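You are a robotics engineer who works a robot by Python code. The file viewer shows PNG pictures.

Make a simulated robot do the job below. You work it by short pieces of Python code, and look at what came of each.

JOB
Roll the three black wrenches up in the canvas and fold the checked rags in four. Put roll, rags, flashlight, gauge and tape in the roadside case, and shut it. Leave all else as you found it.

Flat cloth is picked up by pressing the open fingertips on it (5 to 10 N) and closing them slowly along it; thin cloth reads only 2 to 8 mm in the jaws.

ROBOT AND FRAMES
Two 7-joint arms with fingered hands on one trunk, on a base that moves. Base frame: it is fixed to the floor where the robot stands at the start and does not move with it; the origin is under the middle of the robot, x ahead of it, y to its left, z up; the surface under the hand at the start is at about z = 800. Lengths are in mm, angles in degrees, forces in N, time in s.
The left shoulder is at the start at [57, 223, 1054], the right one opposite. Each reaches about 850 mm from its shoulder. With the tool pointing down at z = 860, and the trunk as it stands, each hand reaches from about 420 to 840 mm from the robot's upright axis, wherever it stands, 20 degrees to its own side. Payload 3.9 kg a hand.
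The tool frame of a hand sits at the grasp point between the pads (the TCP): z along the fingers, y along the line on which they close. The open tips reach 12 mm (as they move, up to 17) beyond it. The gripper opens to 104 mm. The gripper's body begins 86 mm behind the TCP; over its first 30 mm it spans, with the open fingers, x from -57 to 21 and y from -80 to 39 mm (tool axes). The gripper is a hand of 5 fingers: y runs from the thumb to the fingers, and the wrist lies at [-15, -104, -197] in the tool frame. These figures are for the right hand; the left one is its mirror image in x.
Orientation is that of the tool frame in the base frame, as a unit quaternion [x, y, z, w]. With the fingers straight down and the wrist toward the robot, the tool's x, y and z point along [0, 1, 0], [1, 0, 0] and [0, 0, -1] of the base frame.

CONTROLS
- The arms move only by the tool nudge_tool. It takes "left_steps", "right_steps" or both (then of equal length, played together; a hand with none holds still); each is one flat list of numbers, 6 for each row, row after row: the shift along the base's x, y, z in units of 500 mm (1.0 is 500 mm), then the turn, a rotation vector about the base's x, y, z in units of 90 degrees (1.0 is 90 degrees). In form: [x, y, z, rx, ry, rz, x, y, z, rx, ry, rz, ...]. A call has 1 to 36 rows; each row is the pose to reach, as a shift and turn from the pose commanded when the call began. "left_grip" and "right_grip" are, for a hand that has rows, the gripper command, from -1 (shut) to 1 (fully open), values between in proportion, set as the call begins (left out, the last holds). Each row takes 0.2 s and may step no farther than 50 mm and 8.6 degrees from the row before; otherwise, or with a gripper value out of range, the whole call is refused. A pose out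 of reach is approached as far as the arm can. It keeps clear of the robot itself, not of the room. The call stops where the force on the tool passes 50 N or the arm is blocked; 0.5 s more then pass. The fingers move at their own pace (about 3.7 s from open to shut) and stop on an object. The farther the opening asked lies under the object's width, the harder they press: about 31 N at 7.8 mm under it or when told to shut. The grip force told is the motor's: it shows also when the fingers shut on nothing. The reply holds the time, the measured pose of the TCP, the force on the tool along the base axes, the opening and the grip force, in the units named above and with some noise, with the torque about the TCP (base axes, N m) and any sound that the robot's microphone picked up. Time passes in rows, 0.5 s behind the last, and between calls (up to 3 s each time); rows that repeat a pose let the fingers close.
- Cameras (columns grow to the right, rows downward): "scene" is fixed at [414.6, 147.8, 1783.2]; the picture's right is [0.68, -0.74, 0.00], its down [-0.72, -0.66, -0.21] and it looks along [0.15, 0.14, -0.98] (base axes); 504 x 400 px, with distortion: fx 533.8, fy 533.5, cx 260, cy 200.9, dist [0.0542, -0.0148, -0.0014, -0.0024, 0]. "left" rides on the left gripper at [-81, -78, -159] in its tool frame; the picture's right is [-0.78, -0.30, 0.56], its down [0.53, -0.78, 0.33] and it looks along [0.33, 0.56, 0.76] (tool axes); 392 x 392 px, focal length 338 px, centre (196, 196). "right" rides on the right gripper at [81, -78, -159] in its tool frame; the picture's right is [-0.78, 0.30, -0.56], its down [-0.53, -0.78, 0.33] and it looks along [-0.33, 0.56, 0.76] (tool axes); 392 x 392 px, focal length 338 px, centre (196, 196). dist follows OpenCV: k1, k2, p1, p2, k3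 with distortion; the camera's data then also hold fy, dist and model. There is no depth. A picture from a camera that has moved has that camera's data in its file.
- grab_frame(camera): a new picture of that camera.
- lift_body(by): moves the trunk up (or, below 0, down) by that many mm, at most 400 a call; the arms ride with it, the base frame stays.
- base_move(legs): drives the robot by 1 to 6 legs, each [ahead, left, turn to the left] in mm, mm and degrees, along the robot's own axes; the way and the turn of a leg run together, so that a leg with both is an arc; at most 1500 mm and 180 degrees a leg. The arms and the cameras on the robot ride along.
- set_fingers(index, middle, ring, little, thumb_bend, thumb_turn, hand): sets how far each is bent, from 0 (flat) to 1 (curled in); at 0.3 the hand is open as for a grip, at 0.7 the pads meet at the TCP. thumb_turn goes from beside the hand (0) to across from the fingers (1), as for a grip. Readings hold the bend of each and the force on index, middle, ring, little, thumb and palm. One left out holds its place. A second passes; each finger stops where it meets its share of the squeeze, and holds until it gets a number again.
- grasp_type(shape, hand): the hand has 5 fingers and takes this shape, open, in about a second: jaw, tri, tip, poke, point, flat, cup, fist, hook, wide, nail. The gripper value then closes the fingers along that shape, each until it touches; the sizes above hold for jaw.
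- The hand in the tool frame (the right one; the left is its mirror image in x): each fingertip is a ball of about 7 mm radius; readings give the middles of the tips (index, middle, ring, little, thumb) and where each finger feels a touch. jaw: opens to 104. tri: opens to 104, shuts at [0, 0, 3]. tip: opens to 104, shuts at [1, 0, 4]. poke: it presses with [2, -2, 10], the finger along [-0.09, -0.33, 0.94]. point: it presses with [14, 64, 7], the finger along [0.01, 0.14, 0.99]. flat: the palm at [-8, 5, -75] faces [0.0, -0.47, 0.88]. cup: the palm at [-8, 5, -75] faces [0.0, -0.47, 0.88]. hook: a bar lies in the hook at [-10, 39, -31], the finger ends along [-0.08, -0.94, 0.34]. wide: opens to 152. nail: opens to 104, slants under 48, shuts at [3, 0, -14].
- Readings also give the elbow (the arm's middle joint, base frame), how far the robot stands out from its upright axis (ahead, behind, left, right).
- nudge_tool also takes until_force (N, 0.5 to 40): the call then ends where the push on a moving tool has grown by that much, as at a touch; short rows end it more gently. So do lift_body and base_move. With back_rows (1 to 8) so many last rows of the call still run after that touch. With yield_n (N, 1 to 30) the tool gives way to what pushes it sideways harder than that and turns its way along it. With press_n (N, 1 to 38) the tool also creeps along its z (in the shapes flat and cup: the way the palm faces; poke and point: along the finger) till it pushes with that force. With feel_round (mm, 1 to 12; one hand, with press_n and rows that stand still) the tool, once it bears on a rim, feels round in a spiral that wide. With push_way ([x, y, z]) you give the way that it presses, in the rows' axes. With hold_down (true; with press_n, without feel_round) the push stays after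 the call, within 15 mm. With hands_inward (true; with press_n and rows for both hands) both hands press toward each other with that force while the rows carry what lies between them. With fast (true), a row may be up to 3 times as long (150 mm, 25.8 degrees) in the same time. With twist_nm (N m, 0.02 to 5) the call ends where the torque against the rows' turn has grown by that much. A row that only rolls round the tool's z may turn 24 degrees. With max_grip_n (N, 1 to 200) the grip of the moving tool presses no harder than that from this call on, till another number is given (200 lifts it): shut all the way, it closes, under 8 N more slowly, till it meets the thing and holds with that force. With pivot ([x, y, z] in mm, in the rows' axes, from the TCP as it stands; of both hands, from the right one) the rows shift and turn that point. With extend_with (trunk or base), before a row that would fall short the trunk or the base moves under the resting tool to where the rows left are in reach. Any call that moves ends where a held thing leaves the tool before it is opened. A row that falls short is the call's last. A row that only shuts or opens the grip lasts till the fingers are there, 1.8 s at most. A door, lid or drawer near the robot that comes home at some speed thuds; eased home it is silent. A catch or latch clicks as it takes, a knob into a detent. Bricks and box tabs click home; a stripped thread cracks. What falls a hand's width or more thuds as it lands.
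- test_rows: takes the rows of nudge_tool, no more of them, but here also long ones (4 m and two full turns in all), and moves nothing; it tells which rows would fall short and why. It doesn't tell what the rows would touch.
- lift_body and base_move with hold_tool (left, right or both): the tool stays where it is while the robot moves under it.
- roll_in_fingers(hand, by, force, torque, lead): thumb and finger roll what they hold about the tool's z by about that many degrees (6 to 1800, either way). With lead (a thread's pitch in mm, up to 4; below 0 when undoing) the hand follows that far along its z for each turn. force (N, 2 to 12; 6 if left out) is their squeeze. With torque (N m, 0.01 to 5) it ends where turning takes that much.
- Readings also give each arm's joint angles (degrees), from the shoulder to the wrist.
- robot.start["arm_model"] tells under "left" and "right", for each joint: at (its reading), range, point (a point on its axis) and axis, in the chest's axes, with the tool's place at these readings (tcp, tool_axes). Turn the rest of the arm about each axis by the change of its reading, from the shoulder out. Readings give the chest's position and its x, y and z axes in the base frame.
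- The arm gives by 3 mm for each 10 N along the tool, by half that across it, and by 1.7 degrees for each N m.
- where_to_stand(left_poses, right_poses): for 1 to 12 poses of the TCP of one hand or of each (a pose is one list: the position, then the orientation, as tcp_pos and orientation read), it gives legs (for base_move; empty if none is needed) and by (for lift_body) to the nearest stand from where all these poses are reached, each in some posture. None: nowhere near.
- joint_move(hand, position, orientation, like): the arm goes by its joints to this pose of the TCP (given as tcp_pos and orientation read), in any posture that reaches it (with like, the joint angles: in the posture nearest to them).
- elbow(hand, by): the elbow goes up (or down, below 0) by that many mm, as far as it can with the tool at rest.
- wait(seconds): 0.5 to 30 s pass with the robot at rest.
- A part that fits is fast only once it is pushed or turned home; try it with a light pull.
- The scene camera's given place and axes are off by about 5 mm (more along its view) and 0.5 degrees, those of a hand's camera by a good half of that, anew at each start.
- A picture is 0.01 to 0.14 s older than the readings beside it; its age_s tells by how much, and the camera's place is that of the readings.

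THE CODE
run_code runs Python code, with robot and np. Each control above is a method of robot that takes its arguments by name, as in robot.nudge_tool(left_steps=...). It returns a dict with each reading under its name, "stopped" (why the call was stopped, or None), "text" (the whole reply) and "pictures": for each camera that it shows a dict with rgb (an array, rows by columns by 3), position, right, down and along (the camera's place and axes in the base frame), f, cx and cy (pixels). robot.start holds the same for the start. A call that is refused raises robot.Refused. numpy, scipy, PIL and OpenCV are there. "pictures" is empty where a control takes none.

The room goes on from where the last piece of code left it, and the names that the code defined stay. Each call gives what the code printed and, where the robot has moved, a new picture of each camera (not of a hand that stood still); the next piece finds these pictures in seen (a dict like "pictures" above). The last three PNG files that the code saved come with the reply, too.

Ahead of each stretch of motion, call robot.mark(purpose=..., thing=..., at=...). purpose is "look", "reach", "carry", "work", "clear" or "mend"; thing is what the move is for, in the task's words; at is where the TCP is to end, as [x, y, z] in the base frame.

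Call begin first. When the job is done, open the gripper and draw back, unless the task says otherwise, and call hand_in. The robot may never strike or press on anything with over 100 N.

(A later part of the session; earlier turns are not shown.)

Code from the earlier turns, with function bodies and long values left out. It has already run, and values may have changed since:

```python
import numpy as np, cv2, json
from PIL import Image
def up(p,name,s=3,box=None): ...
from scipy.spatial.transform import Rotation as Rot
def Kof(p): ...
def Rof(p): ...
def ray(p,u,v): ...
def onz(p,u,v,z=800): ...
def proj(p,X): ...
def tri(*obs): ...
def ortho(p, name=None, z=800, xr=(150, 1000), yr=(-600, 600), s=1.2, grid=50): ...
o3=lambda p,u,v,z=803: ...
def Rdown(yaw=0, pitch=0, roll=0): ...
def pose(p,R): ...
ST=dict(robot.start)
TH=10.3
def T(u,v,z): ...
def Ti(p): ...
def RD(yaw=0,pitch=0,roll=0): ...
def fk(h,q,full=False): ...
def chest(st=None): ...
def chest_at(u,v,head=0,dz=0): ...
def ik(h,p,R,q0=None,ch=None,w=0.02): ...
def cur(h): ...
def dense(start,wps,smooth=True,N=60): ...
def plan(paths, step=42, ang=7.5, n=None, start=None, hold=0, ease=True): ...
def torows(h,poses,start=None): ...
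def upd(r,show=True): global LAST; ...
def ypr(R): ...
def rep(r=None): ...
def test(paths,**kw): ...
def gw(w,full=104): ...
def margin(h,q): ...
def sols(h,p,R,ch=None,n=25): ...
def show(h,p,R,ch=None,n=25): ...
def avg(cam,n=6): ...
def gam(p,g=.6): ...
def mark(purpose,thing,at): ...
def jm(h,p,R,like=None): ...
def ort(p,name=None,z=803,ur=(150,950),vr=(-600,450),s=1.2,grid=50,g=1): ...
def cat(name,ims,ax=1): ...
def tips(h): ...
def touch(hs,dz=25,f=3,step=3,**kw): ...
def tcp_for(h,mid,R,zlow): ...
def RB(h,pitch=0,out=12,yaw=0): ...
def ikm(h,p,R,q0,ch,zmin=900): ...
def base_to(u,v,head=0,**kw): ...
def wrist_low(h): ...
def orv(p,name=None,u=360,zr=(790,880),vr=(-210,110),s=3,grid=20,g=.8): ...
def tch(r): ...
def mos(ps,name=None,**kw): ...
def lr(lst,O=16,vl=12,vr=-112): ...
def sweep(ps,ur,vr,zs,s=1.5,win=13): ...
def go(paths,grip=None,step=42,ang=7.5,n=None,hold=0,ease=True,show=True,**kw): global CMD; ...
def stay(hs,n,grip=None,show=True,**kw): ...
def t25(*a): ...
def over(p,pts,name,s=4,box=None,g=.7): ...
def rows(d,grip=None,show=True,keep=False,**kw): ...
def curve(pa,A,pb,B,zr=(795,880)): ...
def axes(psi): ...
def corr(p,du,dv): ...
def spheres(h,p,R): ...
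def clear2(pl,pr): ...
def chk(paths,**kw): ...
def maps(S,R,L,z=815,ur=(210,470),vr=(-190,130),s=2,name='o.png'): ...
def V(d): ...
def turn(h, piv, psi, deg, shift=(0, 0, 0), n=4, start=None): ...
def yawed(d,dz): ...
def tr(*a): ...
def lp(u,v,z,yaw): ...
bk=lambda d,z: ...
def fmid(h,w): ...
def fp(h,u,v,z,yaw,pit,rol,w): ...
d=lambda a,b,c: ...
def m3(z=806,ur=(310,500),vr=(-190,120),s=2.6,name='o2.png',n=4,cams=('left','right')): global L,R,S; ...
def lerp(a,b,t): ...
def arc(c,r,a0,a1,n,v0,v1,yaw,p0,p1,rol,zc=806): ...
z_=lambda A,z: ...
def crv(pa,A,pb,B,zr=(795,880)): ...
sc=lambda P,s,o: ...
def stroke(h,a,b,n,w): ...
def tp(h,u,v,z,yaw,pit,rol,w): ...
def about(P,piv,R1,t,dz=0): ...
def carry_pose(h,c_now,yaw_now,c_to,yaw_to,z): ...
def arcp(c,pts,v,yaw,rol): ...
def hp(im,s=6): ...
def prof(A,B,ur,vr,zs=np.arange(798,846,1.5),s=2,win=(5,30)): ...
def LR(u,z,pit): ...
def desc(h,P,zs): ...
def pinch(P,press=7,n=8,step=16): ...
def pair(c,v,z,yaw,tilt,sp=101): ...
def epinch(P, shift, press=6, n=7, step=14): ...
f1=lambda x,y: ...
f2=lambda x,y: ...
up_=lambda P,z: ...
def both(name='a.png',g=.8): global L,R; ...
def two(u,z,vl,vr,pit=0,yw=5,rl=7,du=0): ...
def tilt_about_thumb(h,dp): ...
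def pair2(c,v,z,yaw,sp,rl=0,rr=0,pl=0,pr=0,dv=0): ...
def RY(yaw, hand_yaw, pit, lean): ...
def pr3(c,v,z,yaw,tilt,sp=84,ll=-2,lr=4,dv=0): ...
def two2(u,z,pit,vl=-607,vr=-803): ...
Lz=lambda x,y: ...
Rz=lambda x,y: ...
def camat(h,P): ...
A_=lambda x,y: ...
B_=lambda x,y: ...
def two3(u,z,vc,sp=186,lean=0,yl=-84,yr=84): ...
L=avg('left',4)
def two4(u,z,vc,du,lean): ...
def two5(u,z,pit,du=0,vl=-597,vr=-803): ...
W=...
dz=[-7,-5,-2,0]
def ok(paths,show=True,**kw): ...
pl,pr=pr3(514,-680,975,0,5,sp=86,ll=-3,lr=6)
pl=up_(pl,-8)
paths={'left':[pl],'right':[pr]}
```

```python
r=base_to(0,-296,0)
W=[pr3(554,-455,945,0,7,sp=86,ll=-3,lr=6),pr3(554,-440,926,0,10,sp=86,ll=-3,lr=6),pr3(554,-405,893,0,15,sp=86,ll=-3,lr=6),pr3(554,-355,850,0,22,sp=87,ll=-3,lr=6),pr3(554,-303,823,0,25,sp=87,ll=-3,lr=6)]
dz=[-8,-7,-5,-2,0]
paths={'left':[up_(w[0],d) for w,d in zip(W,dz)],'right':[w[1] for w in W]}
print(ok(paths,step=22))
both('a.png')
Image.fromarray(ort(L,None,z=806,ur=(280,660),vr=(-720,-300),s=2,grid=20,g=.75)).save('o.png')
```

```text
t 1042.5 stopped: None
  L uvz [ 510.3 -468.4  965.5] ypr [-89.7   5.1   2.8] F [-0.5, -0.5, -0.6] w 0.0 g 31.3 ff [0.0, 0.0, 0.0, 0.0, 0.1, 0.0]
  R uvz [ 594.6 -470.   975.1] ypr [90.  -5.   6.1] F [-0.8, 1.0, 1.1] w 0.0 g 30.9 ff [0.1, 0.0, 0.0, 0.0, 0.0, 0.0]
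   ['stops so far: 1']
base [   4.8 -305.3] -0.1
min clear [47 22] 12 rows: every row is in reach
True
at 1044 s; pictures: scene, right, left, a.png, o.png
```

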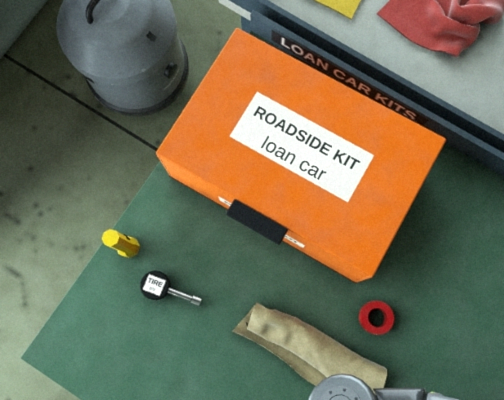

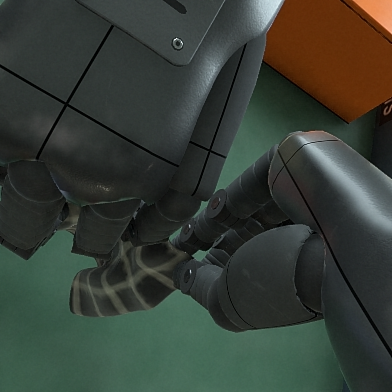

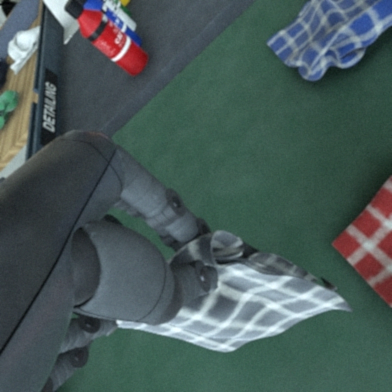

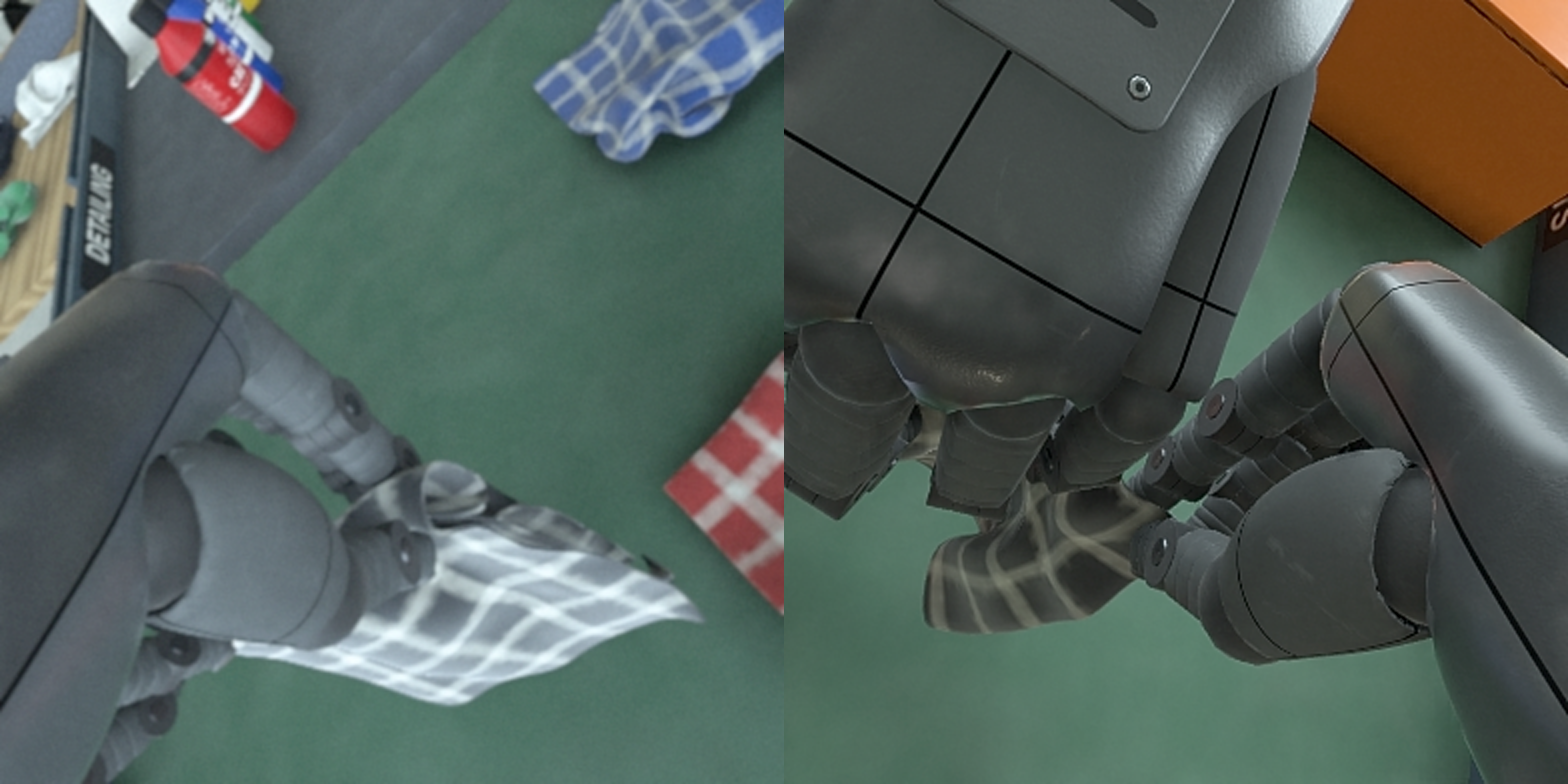

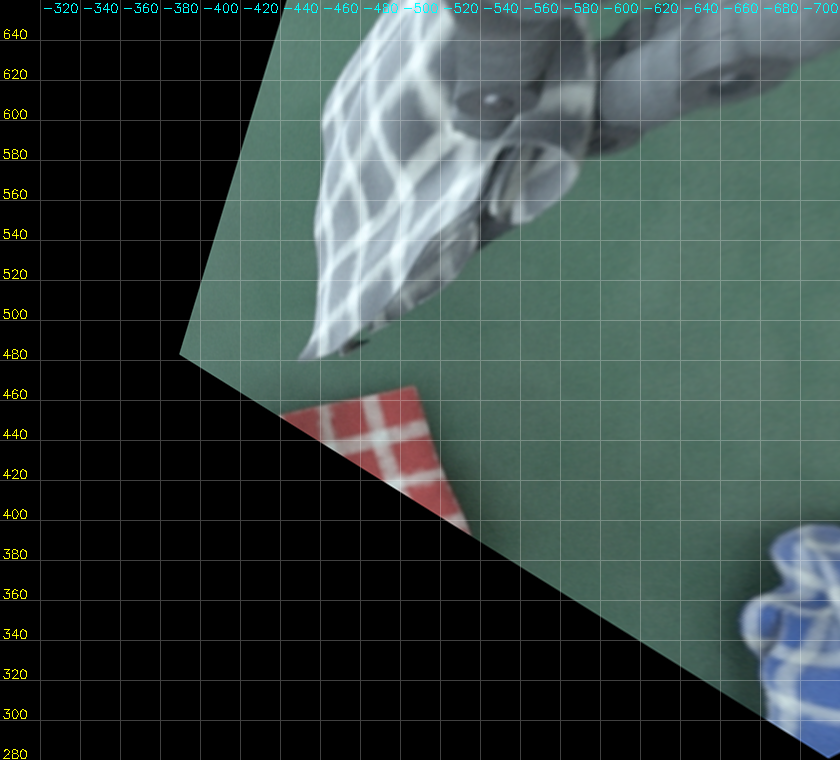

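```python
mark('work','grey checked rag',paths['left'][-1][0])
r=go(paths,step=22)
print(tips('left').round(1)[[0,1,4]],tips('right').round(1)[[0,1,4]])
both('a.png')
```

```text
t 1046.6 stopped: None
  L uvz [ 510.6 -303.   823.6] ypr [-90.3  25.3   2.9] F [1.1, -1.7, 1.2] w 0.0 g 31.0 ff [0.0, 0.0, 0.0, 0.1, 0.0, 0.0]
  R uvz [ 596.8 -301.5  823.3] ypr [ 89.8 -25.    6. ] F [-2.3, 1.6, 1.8] w 0.0 g 30.5 ff [0.0, 0.0, 0.1, 0.0, 0.1, 0.0]
   ["left joints allow a turn about the tool's z of: [80.0, -130.0]", "right joints allow a turn about the tool's z of: [100.0, 0.0]", 'stops so far: 1']
[[ 504.9 -308.5  820.9]
 [ 518.4 -312.   821.4]
 [ 513.6 -295.8  817.2]] [[ 589.3 -298.4  817.3]
 [ 609.9 -300.2  818. ]
 [ 596.4 -309.5  824.3]]
at 1047 s; pictures: scene, right, left, a.png
```

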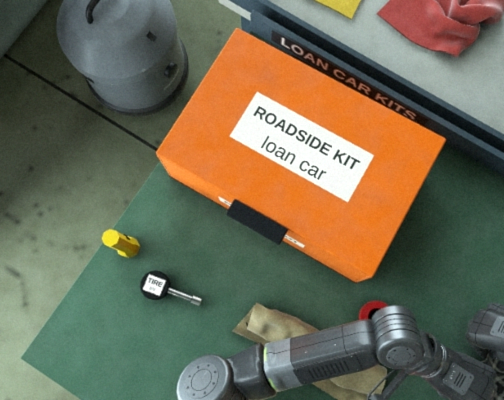

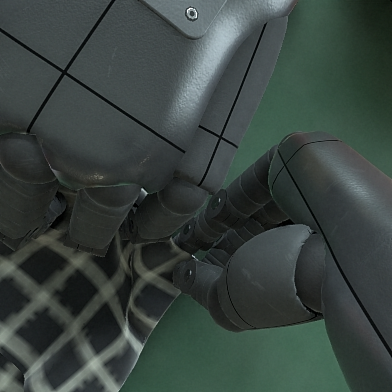

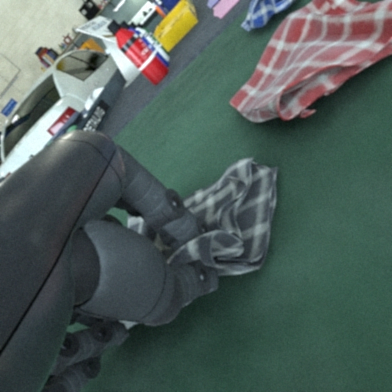

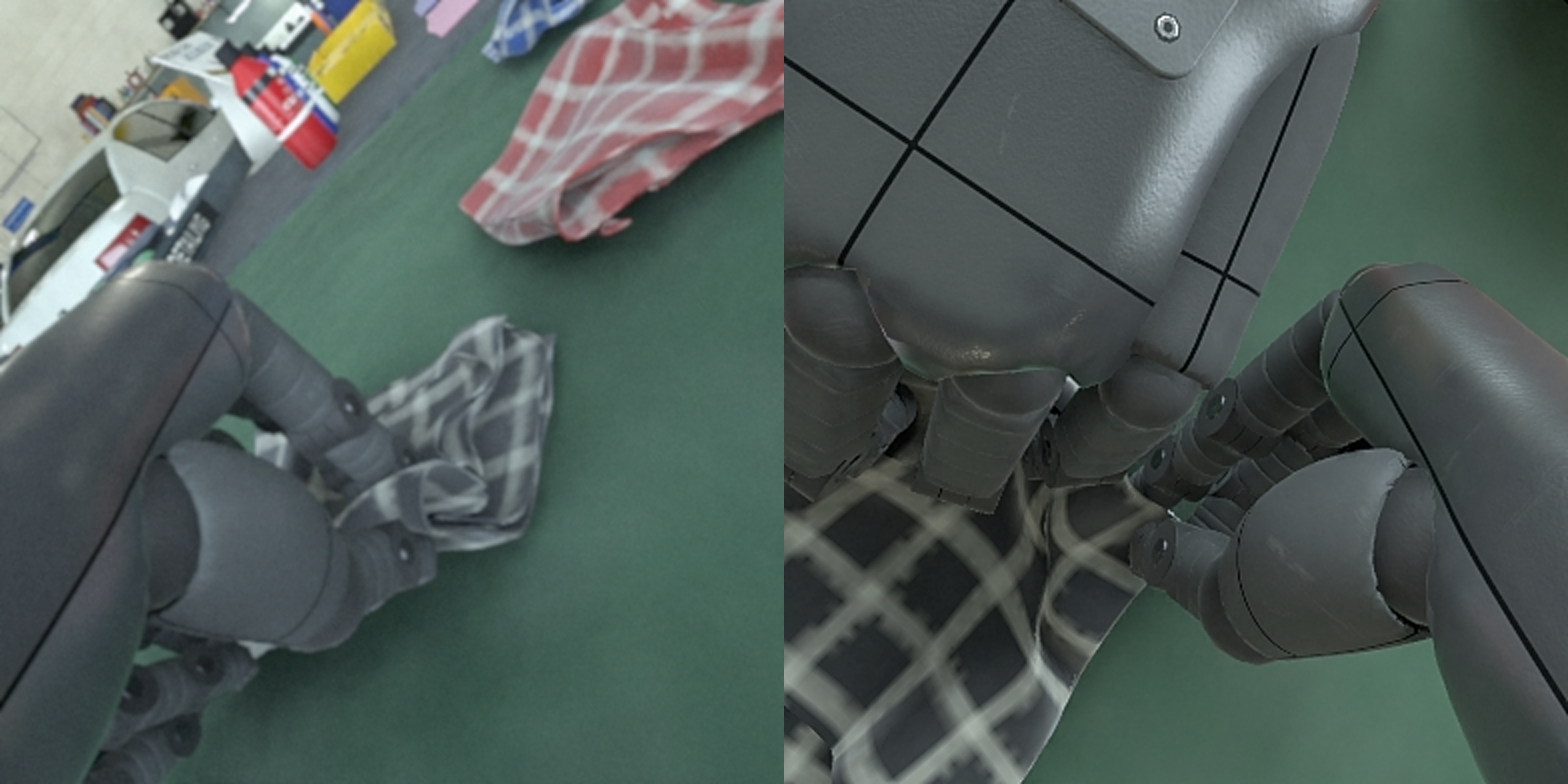

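```python
a,b=cur('left'),cur('right')
mark('clear','grey checked rag',T(470,-260,930))
r=rows({'left':[up_(a,z) for z in (1,2.5,4,5,6,6)],'right':[up_(b,z) for z in (1,2.5,4,5,6,6)]},grip={'left':gw(36),'right':gw(36)})
paths={'left':[(T(509,-288,862),RY(0,-90,22,-3)),(T(470,-262,935),RD(-70,8,0))],'right':[(T(598,-290,862),RY(0,90,-22,6)),(T(585,-430,950),RD(60,-5,0))]}
if ok(paths,step=30): r=go(paths,step=30)
both('a.png')
m3(z=808,ur=(440,660),vr=(-500,-240),s=2.6)
```

```text
t 1047.9 stopped: None
  L uvz [ 510.  -302.3  828.9] ypr [-90.2  25.1   2.9] F [-1.7, 0.3, 0.1] w 37.2 g 0.0 ff [0.0, 0.0, 0.0, 0.0, 0.0, 0.0]
  R uvz [ 596.3 -300.6  829.2] ypr [ 89.9 -25.    5.9] F [0.2, 0.3, 0.4] w 35.5 g 0.0 ff [0.0, 0.1, 0.0, 0.1, 0.0, 0.0]
   ["left joints allow a turn about the tool's z of: [80.0, -130.0]", "right joints allow a turn about the tool's z of: [100.0, 0.0]", 'stops so far: 1']
min clear [46 22] 9 rows: every row is in reach
t 1050.2 stopped: None
  L uvz [ 470.7 -262.2  935.4] ypr [-70.    8.2   0. ] F [-1.4, 0.0, 0.1] w 37.2 g 0.1 ff [0.0, 0.1, 0.0, 0.0, 0.1, 0.0]
  R uvz [ 585.4 -431.1  950.3] ypr [59.9 -5.  -0.2] F [-0.2, 0.2, 0.4] w 35.3 g 0.0 ff [0.1, 0.0, 0.0, 0.0, 0.0, 0.1]
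   ["left joints allow a turn about the tool's z of: [170.0, -200.0]", "right joints allow a turn about the tool's z of: [170.0, -70.0]", 'stops so far: 1']
at 1050 s; pictures: scene, right, left, a.png, o2.png
```

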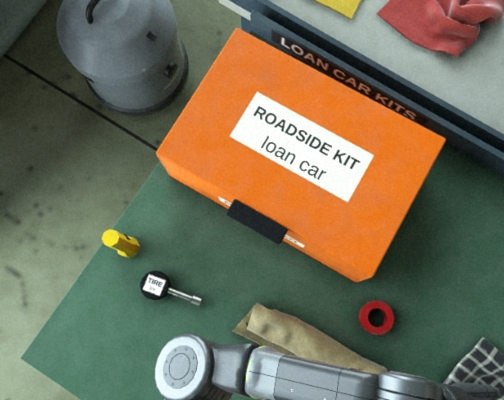

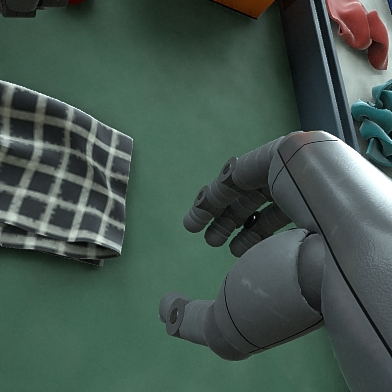

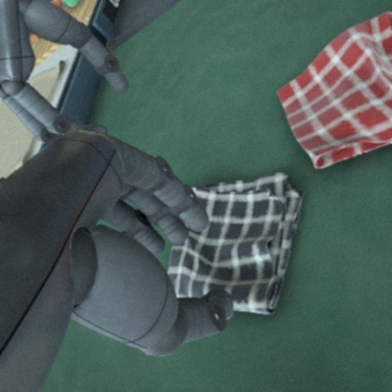

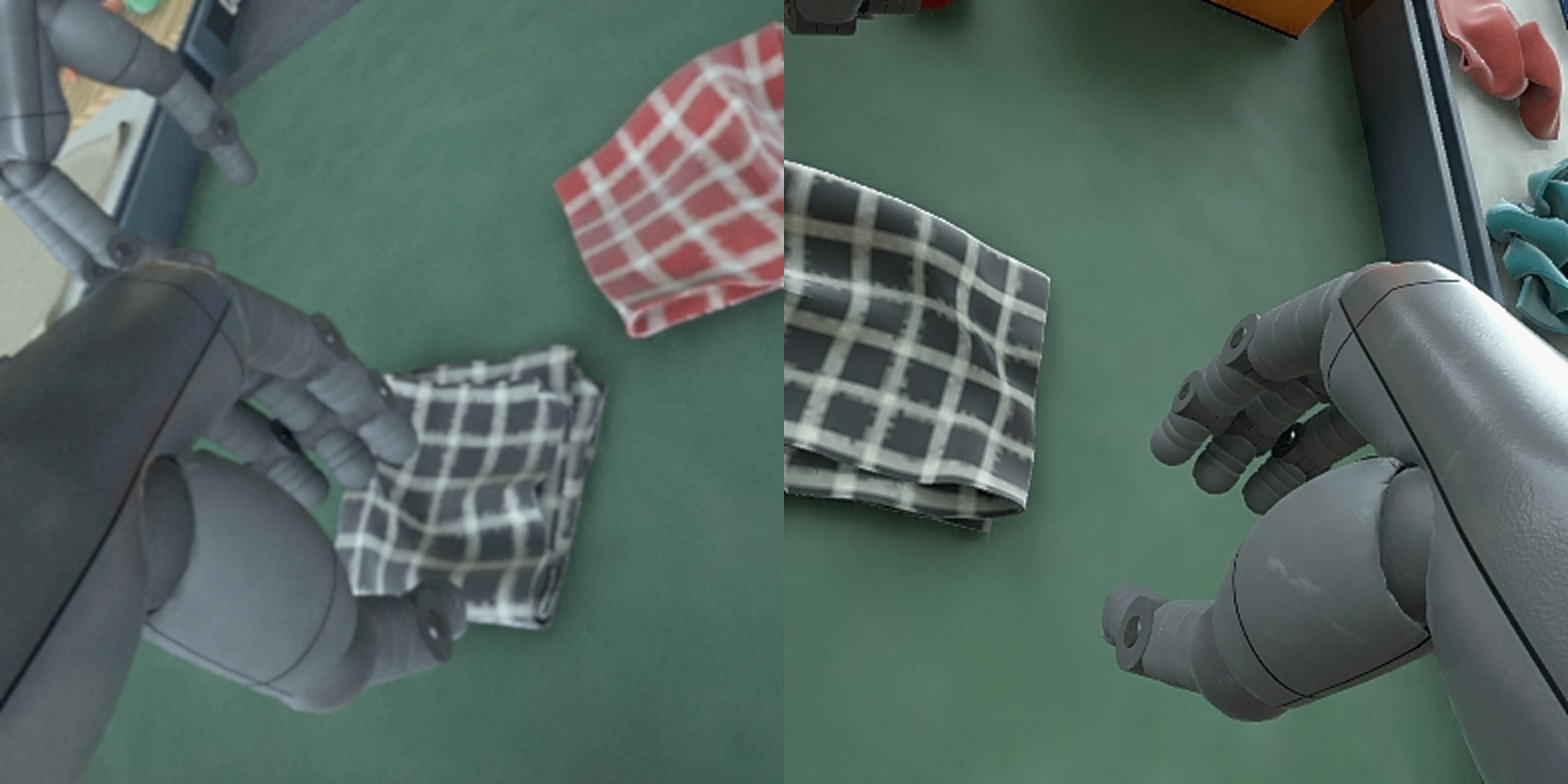

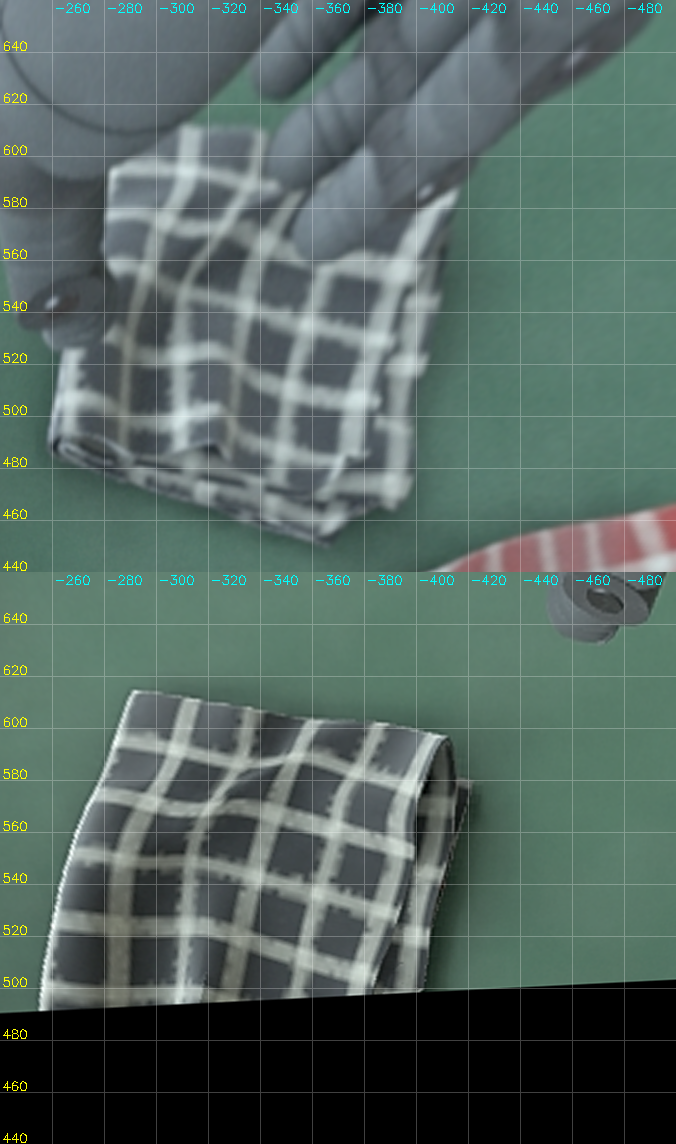

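```python
S=avg('scene',8)
up(S,'z.png',4,(140,10,460,300))
print(robot.where_to_stand(right_poses=[list(T(730,60,830))+list(RD(0,-25,5).as_quat())],left_poses=[list(T(730,240,830))+list(RD(0,-25,-5).as_quat())])['text'])
```

```text
legs: [[450.0, 975.0, 0.0], [0.0, 0.0, -30.0]]
by: 0.0
at 1050 s; pictures: scene, z.png
```

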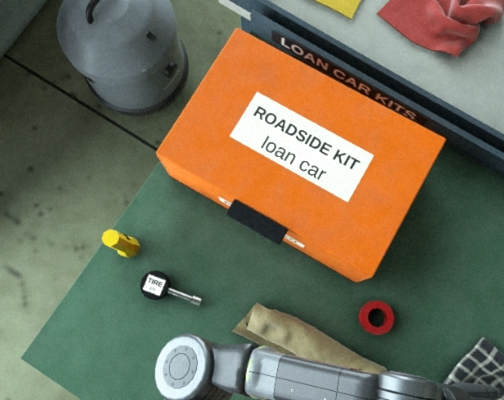

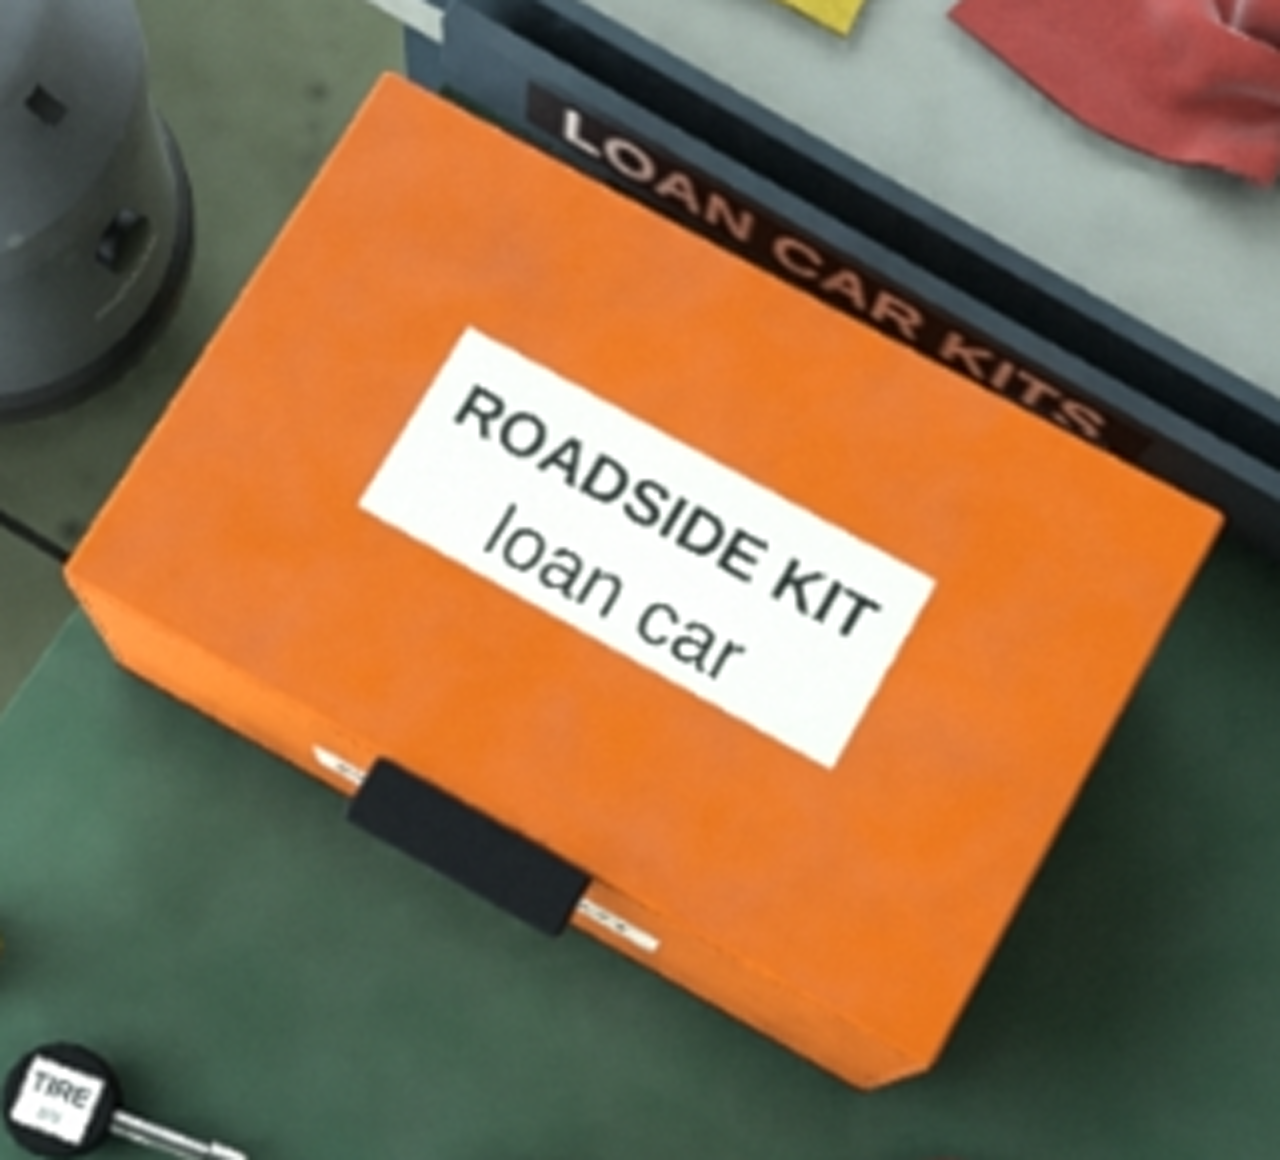

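```python
Sc=corr(S,5,-8)
z4=lambda x,y:(140+(x+.5)/4-.5,10+(y+.5)/4-.5)
for n_,xy,z in [('BL',(388,72),955),('BR',(1224,518),955),('FR',(928,1070),955),('FL',(66,572),955),('FRb',(866,1090),800),('FLb',(118,660),800),('tab bl',(382,757),957),('tab br',(592,877),957),('tab fr',(558,934),950),('tab fl',(348,816),950)]:
    print(n_,Ti(onz(Sc,*z4(*xy),z)).round(1))
P=lambda p,R_:list(map(float,p))+list(map(float,R_.as_quat()))
for u,pit in [(660,-25),(680,-25),(700,-25),(700,-15),(720,-15),(740,-15),(760,0),(780,0)]:
    print(u,pit,robot.where_to_stand(right_poses=[P(T(u,60,830),RD(0,pit,5))],left_poses=[P(T(u,240,830),RD(0,pit,-5))])['text'].replace('\n',' '))
```

```text
BL [818.3 349.3 955. ]
BR [833. -43. 955.]
FR [576.9 -52.8 955. ]
FL [564.3 340.  955. ]
FRb [579.8 -55.2 800. ]
FLb [565.  346.5 800. ]
tab bl [567.9 191.1 957. ]
tab br [571.4  95.6 957. ]
tab fr [546.2  95.3 950. ]
tab fl [541.6 190.6 950. ]
660 -25 legs: [[75.0, 300.0, 0.0]] by: 0.0
680 -25 legs: [[150.0, 300.0, 0.0]] by: 100.0
700 -25 legs: [[150.0, 300.0, 0.0]] by: 100.0
700 -15 legs: [[150.0, 300.0, 0.0]] by: 100.0
720 -15 legs: [[150.0, 300.0, 0.0]] by: 100.0
740 -15 legs: [[150.0, 300.0, 0.0]] by: 100.0
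760 0 legs: [[150.0, 300.0, 0.0]] by: 100.0
780 0 legs: [[150.0, 300.0, 0.0]] by: 100.0
at 1050 s; pictures: scene
```

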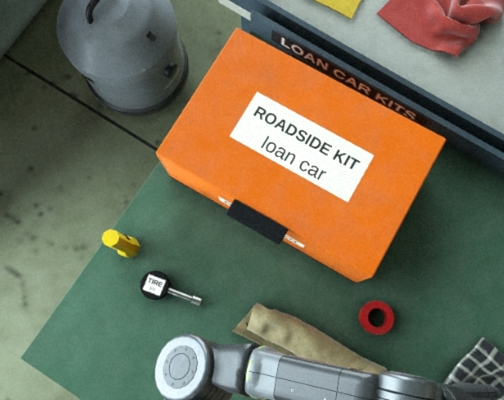

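```python
def probe(U,Vv,a=560,b=560,z=1050):
    r=robot.where_to_stand(right_poses=[P(T(U+a,Vv-b,z),RD(-30,0,0)),P(T(U+740,Vv-223,z-150),RD(0,0,0))],left_poses=[P(T(U+a,Vv+b,z),RD(30,0,0)),P(T(U+740,Vv+223,z-150),RD(0,0,0))])
    return r['text'].replace('\n',' ')
for Vv in (-305,-5,70,145,220):
    for U in (5,80,155):
        print(U,Vv,'want',U-5,Vv+305,probe(U,Vv,a=600,b=640))
```

```text
5 -305 want 0 0 legs: [[150.0, 0.0, 0.0]] by: 100.0
80 -305 want 75 0 legs: [[150.0, 0.0, 0.0]] by: 100.0
155 -305 want 150 0 legs: None by: None
5 -5 want 0 300 legs: [[150.0, 300.0, 0.0]] by: 100.0
80 -5 want 75 300 legs: [[150.0, 300.0, 0.0]] by: 100.0
155 -5 want 150 300 legs: None by: None
5 70 want 0 375 legs: [[150.0, 300.0, 0.0]] by: 100.0
80 70 want 75 375 legs: None by: None
155 70 want 150 375 legs: None by: None
5 145 want 0 450 legs: None by: None
80 145 want 75 450 legs: None by: None
155 145 want 150 450 legs: None by: None
5 220 want 0 525 legs: None by: None
80 220 want 75 525 legs: None by: None
155 220 want 150 525 legs: None by: None
at 1050 s; pictures: scene
```

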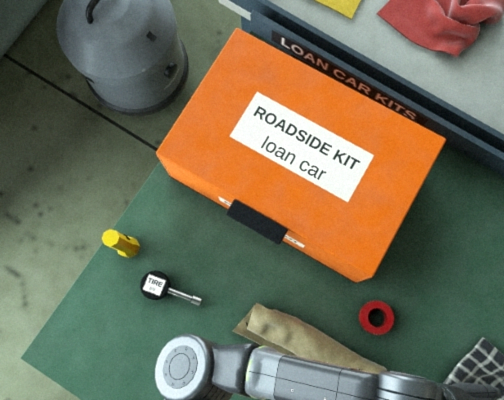

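```python
def probe2(U,Vv,a,b,z=950):
    r=robot.where_to_stand(right_poses=[P(T(U+a,Vv-b,z),RD(-40,0,0))],left_poses=[P(T(U+a,Vv+b,z),RD(40,0,0))])
    return r['text'].replace('\n',' ')
for a,b in [(520,680),(540,700),(560,710)]:
    print(a,b,probe2(5,-305,a,b))
for Vv in (-5,70,145,220):
    for U in (-70,5,80,155):
        print(U,Vv,'want',U-5,Vv+305,probe2(U,Vv,a=540,b=700))
```

```text
520 680 legs: [[75.0, 0.0, 0.0]] by: 0.0
540 700 legs: [[150.0, 0.0, 0.0]] by: 100.0
560 710 legs: [[150.0, 0.0, 0.0]] by: 100.0
-70 -5 want -75 300 legs: [[75.0, 300.0, 0.0]] by: 0.0
5 -5 want 0 300 legs: [[150.0, 300.0, 0.0]] by: 100.0
80 -5 want 75 300 legs: [[150.0, 300.0, 0.0]] by: 100.0
155 -5 want 150 300 legs: None by: None
-70 70 want -75 375 legs: [[150.0, 300.0, 0.0]] by: 100.0
5 70 want 0 375 legs: [[150.0, 300.0, 0.0]] by: 100.0
80 70 want 75 375 legs: None by: None
155 70 want 150 375 legs: None by: None
-70 145 want -75 450 legs: [[0.0, 375.0, 0.0]] by: 0.0
5 145 want 0 450 legs: None by: None
80 145 want 75 450 legs: None by: None
155 145 want 150 450 legs: None by: None
-70 220 want -75 525 legs: None by: None
5 220 want 0 525 legs: None by: None
80 220 want 75 525 legs: None by: None
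155 220 want 150 525 legs: None by: None
at 1050 s; pictures: scene
```

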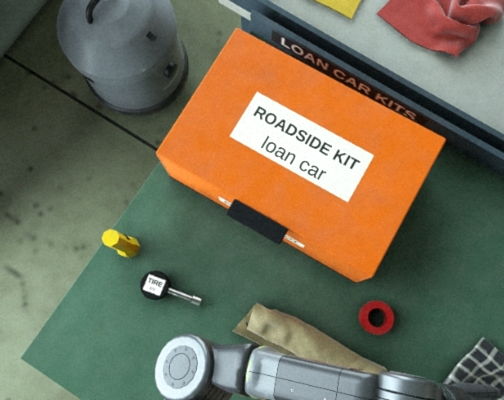

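```python
mark('reach','roadside case lid',T(545,143,950))
r=upd(robot.lift_body(by=100))
print(Ti(ST['chest position']),ST['chest axes'],ST['trunk travel left (down, up)'])
c,A=chest()
for h in ('left','right'):
    pts=fk(h,ST[h+'_joint angles'],True)[2]
    print(h,'shoulder',Ti(c+A@pts[1]).round(),'elbow',Ti(ST[h+'_elbow']).round(),'wrist',Ti(c+A@pts[5]).round(),np.linalg.norm(pts[3]-pts[1]),np.linalg.norm(pts[5]-pts[3]))
x,y,hd=ST['robot x, y, heading'];print(Ti([x,y,0]))
```

```text
t 1051.9 stopped: None
  L uvz [ 471.1 -262.9 1034. ] ypr [-69.9   8.    0.5] F [-1.4, 0.0, 0.3] w 37.2 g 0.0 ff [0.0, 0.0, 0.0, 0.0, 0.0, 0.0]
  R uvz [ 585.  -431.  1048.4] ypr [60.  -5.3  0.2] F [0.2, 0.2, 0.9] w 35.3 g 0.1 ff [0.1, 0.0, 0.0, 0.0, 0.1, 0.0]
   ['stops so far: 1']
[ -11.6 -299.3 1169.5] [[0.9835, 0.1749, -0.0454], [-0.1751, 0.9846, 0.0], [0.0447, 0.0079, 0.999]] [-284.0, 107.0]
left shoulder [  28.  -78. 1169.] elbow [ 293.   77. 1054.] wrist [ 438. -137. 1216.] 328.174093627515 302.99518169567426
right shoulder [  27. -524. 1168.] elbow [ 320. -660. 1128.] wrist [ 554. -515. 1255.] 328.19100023254634 303.0359550019307
[   4.8 -305.2    0. ]
at 1052 s; pictures: scene, right, left
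```

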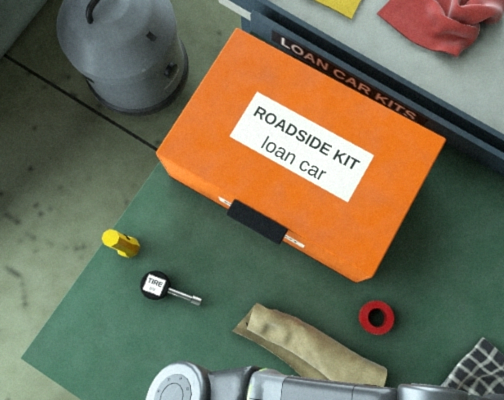

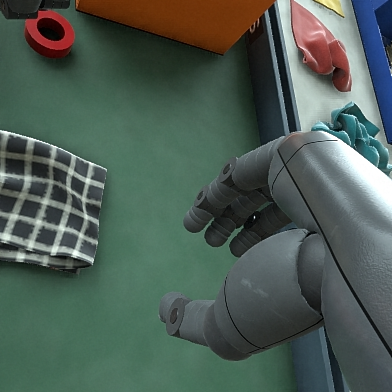

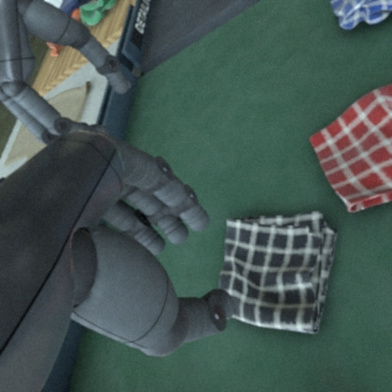

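```python
print(Ti(cur('left')[0]),Ti(cur('right')[0]),ST['time'])
def ch_at(u,v,head=0):
    x,y,hd=ST['robot x, y, heading'];c,A=chest()
    Rz=Rot.from_euler('z',TH+head-hd,degrees=True).as_matrix()
    return T(u,v,0)+Rz@(c-[x,y,0]),Rz@A
def simik(h,poses,ch,q0=None,pr=True):
    q=np.array(ST[h+'_joint angles'] if q0 is None else q0,float);out=[]
    for p,R_ in poses:
        q,e,a,el=ik(h,p,R_,q,ch);pts=fk(h,q,True)[2]
        w=ch[0]+ch[1]@pts[5]
        if pr: print(Ti(p).round(),'q',q.round(),'err',e,a,'elbow',Ti(el).round(),'wrist',Ti(w).round(),'d',round(np.linalg.norm(pts[5]-pts[1])))
        out.append(q)
    return out
HU,HZ=826,950
def lidp(a,r=270,dn=0,v=143):
    a=np.radians(a);return T(HU-r*np.cos(a)+dn*np.sin(a),v,HZ+r*np.sin(a)+dn*np.cos(a))
for bu,bv in [(60,-20),(100,-20)]:
    print('base',bu,bv)
    ch=ch_at(bu,bv)
    st=(cur('left')[0]+T(bu-4.8,bv+305.2,0),cur('left')[1])
    W=[(T(500,100,1000),RD(-30,35,0)),(T(510,143,955),RD(0,55,0)),(lidp(0),RD(0,55,0))]+[(lidp(a),RD(0,p_,0)) for a,p_ in [(20,50),(40,45),(60,40),(80,38),(95,35),(105,32)]]
    pl=plan({'left':W},start={'left':st},step=70,ang=14)['left']
    simik('left',pl,ch)
```

```text
[ 471.1 -262.9 1034. ] [ 585.  -431.  1048.4] 1051.9
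base 60 -20
[ 518.   38. 1030.] q [ 61.  36. -42. 113.  74. -74.  -2.] err 0.0 0.0 elbow [ 324.  387. 1037.] wrist [ 461.  171. 1200.] d 381
[ 507.   62. 1021.] q [ 50.  42. -37. 125.  61. -67.  10.] err 0.0 0.0 elbow [ 278.  418. 1010.] wrist [ 409.  197. 1170.] d 326
[ 500.   83. 1011.] q [ 36.  45. -30. 134.  45. -61.  20.] err 0.0 0.0 elbow [229. 431. 978.] wrist [ 365.  211. 1135.] d 284
[500. 102. 998.] q [ 21.  41. -24. 139.  25. -58.  28.] err 0.0 0.0 elbow [179. 418. 936.] wrist [ 331.  211. 1096.] d 258
[504. 120. 981.] q [  7.  32. -21. 140.   1. -53.  30.] err 0.0 0.0 elbow [124. 376. 890.] wrist [ 305.  195. 1052.] d 252
[508. 136. 961.] q [ -5.  19. -19. 137. -24. -43.  33.] err 0.0 0.0 elbow [ 63. 307. 857.] wrist [ 291.  171. 1003.] d 268
[546. 143. 951.] q [ -3.  11. -17. 128. -33. -36.  36.] err 0.0 0.0 elbow [ 73. 264. 845.] wrist [324. 158. 978.] d 311
[ 567.  143. 1006.] q [ 10.  13. -19. 132. -21. -53.  29.] err 0.0 0.0 elbow [145. 275. 854.] wrist [ 347.  158. 1046.] d 295
[ 584.  143. 1072.] q [ 26.  12. -18. 132. -11. -70.  23.] err 0.0 0.0 elbow [227. 269. 880.] wrist [ 367.  158. 1125.] d 292
[ 622.  143. 1127.] q [ 41.  10. -16. 124.  -4. -81.  19.] err 0.0 0.0 elbow [301. 256. 928.] wrist [ 409.  158. 1194.] d 331
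[ 674.  143. 1173.] q [ 55.   7. -15. 110.  -0. -83.  17.] err 0.0 0.0 elbow [353. 244. 985.] wrist [ 465.  158. 1253.] d 395
[ 734.  143. 1204.] q [ 66.   5. -14.  92.   2. -78.  15.] err 0.0 0.0 elbow [ 383.  233. 1037.] wrist [ 529.  158. 1292.] d 465
[ 801.  143. 1217.] q [ 75.   3. -14.  71.   3. -69.  13.] err 0.0 0.0 elbow [ 401.  220. 1090.] wrist [ 599.  158. 1312.] d 537
[ 871.  143. 1217.] q [ 91.  -1. -14.  35.   5. -52.  11.] err 0.0 0.0 elbow [ 411.  198. 1180.] wrist [ 674.  158. 1323.] d 613
[ 896.  143. 1211.] q [103.  -4. -13.   7.   6. -38.   9.] err 7.5 0.7 elbow [ 401.  182. 1246.] wrist [ 694.  159. 1318.] d 631
base 100 -20
[ 548.   38. 1030.] q [ 60.  36. -42. 115.  74. -74.  -0.] err 0.0 0.0 elbow [ 361.  390. 1036.] wrist [ 491.  171. 1200.] d 371
[ 521.   62. 1021.] q [ 48.  44. -36. 131.  60. -68.  13.] err 0.0 0.0 elbow [ 307.  426. 1008.] wrist [ 423.  198. 1170.] d 300
[ 504.   83. 1011.] q [ 32.  47. -28. 141.  43. -63.  24.] err 0.0 0.0 elbow [251. 441. 977.] wrist [ 368.  211. 1135.] d 248
[500. 102. 998.] q [ 21.  50. -28. 142.  22. -53.  37.] err 20.2 1.6 elbow [208. 451. 966.] wrist [ 354.  217. 1090.] d 244
[504. 119. 981.] q [  4.  39. -26. 142.  -8. -49.  42.] err 24.9 1.4 elbow [148. 409. 911.] wrist [ 326.  197. 1034.] d 244
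[508. 136. 961.] q [-10.  25. -23. 142. -34. -44.  44.] err 4.8 0.4 elbow [ 75. 337. 871.] wrist [294. 170. 998.] d 244
[546. 143. 951.] q [ -8.  18. -22. 135. -42. -40.  47.] err 0.0 0.0 elbow [ 86. 300. 856.] wrist [324. 158. 978.] d 281
[ 567.  143. 1006.] q [  7.  20. -23. 139. -26. -57.  37.] err 0.0 0.0 elbow [163. 311. 860.] wrist [ 347.  158. 1046.] d 260
[ 584.  143. 1072.] q [ 24.  18. -22. 140. -13. -76.  29.] err 0.0 0.0 elbow [254. 300. 882.] wrist [ 367.  158. 1125.] d 253
[ 622.  143. 1127.] q [ 40.  14. -20. 132.  -4. -87.  24.] err 0.0 0.0 elbow [333. 282. 928.] wrist [ 409.  158. 1194.] d 291
[ 674.  143. 1173.] q [ 54.  12. -18. 119.   2. -90.  21.] err 0.0 0.0 elbow [386. 267. 982.] wrist [ 465.  158. 1253.] d 356
[ 734.  143. 1204.] q [ 64.   9. -17. 102.   4. -85.  19.] err 0.0 0.0 elbow [ 416.  254. 1028.] wrist [ 529.  158. 1292.] d 427
[ 801.  143. 1217.] q [ 72.   7. -18.  83.   5. -76.  17.] err 0.0 0.0 elbow [ 434.  240. 1071.] wrist [ 599.  158. 1312.] d 499
[ 871.  143. 1217.] q [ 83.   3. -18.  56.   7. -64.  14.] err 0.0 0.0 elbow [ 449.  220. 1131.] wrist [ 674.  158. 1323.] d 575
[ 896.  143. 1211.] q [ 88.   1. -17.  42.   7. -58.  13.] err 0.0 0.0 elbow [ 451.  209. 1162.] wrist [ 703.  158. 1323.] d 602
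at 1052 s; pictures: none, as the robot has not moved
```

```python
mark('reach','roadside case lid',T(560,143,955))
r=base_to(70,-25,0)
print(r['text'].split('\n')[0:2])
for h in ('left','right'): print(h,Ti(ST[h+'_elbow']).round())
both('a.png')
```

```text
t 1054.4 stopped: None
  L uvz [ 536.1   14.4 1035. ] ypr [-70.    8.    0.2] F [-1.9, 0.2, 0.4] w 37.2 g 0.0 ff [0.1, 0.0, 0.1, 0.1, 0.0, 0.0]
  R uvz [ 650.4 -153.7 1049.9] ypr [59.9 -5.3  0.1] F [0.3, 0.2, 0.5] w 35.3 g 0.0 ff [0.1, 0.0, 0.1, 0.0, 0.0, 0.0]
   ['stops so far: 1']
base [ 66.5 -20.2] -0.2
['time: 1054.4', 'left_tcp_pos: [524.9, 110.0, 1035.0]']
left [ 359.  354. 1054.]
right [ 385. -382. 1129.]
at 1054 s; pictures: scene, right, left, a.png
```

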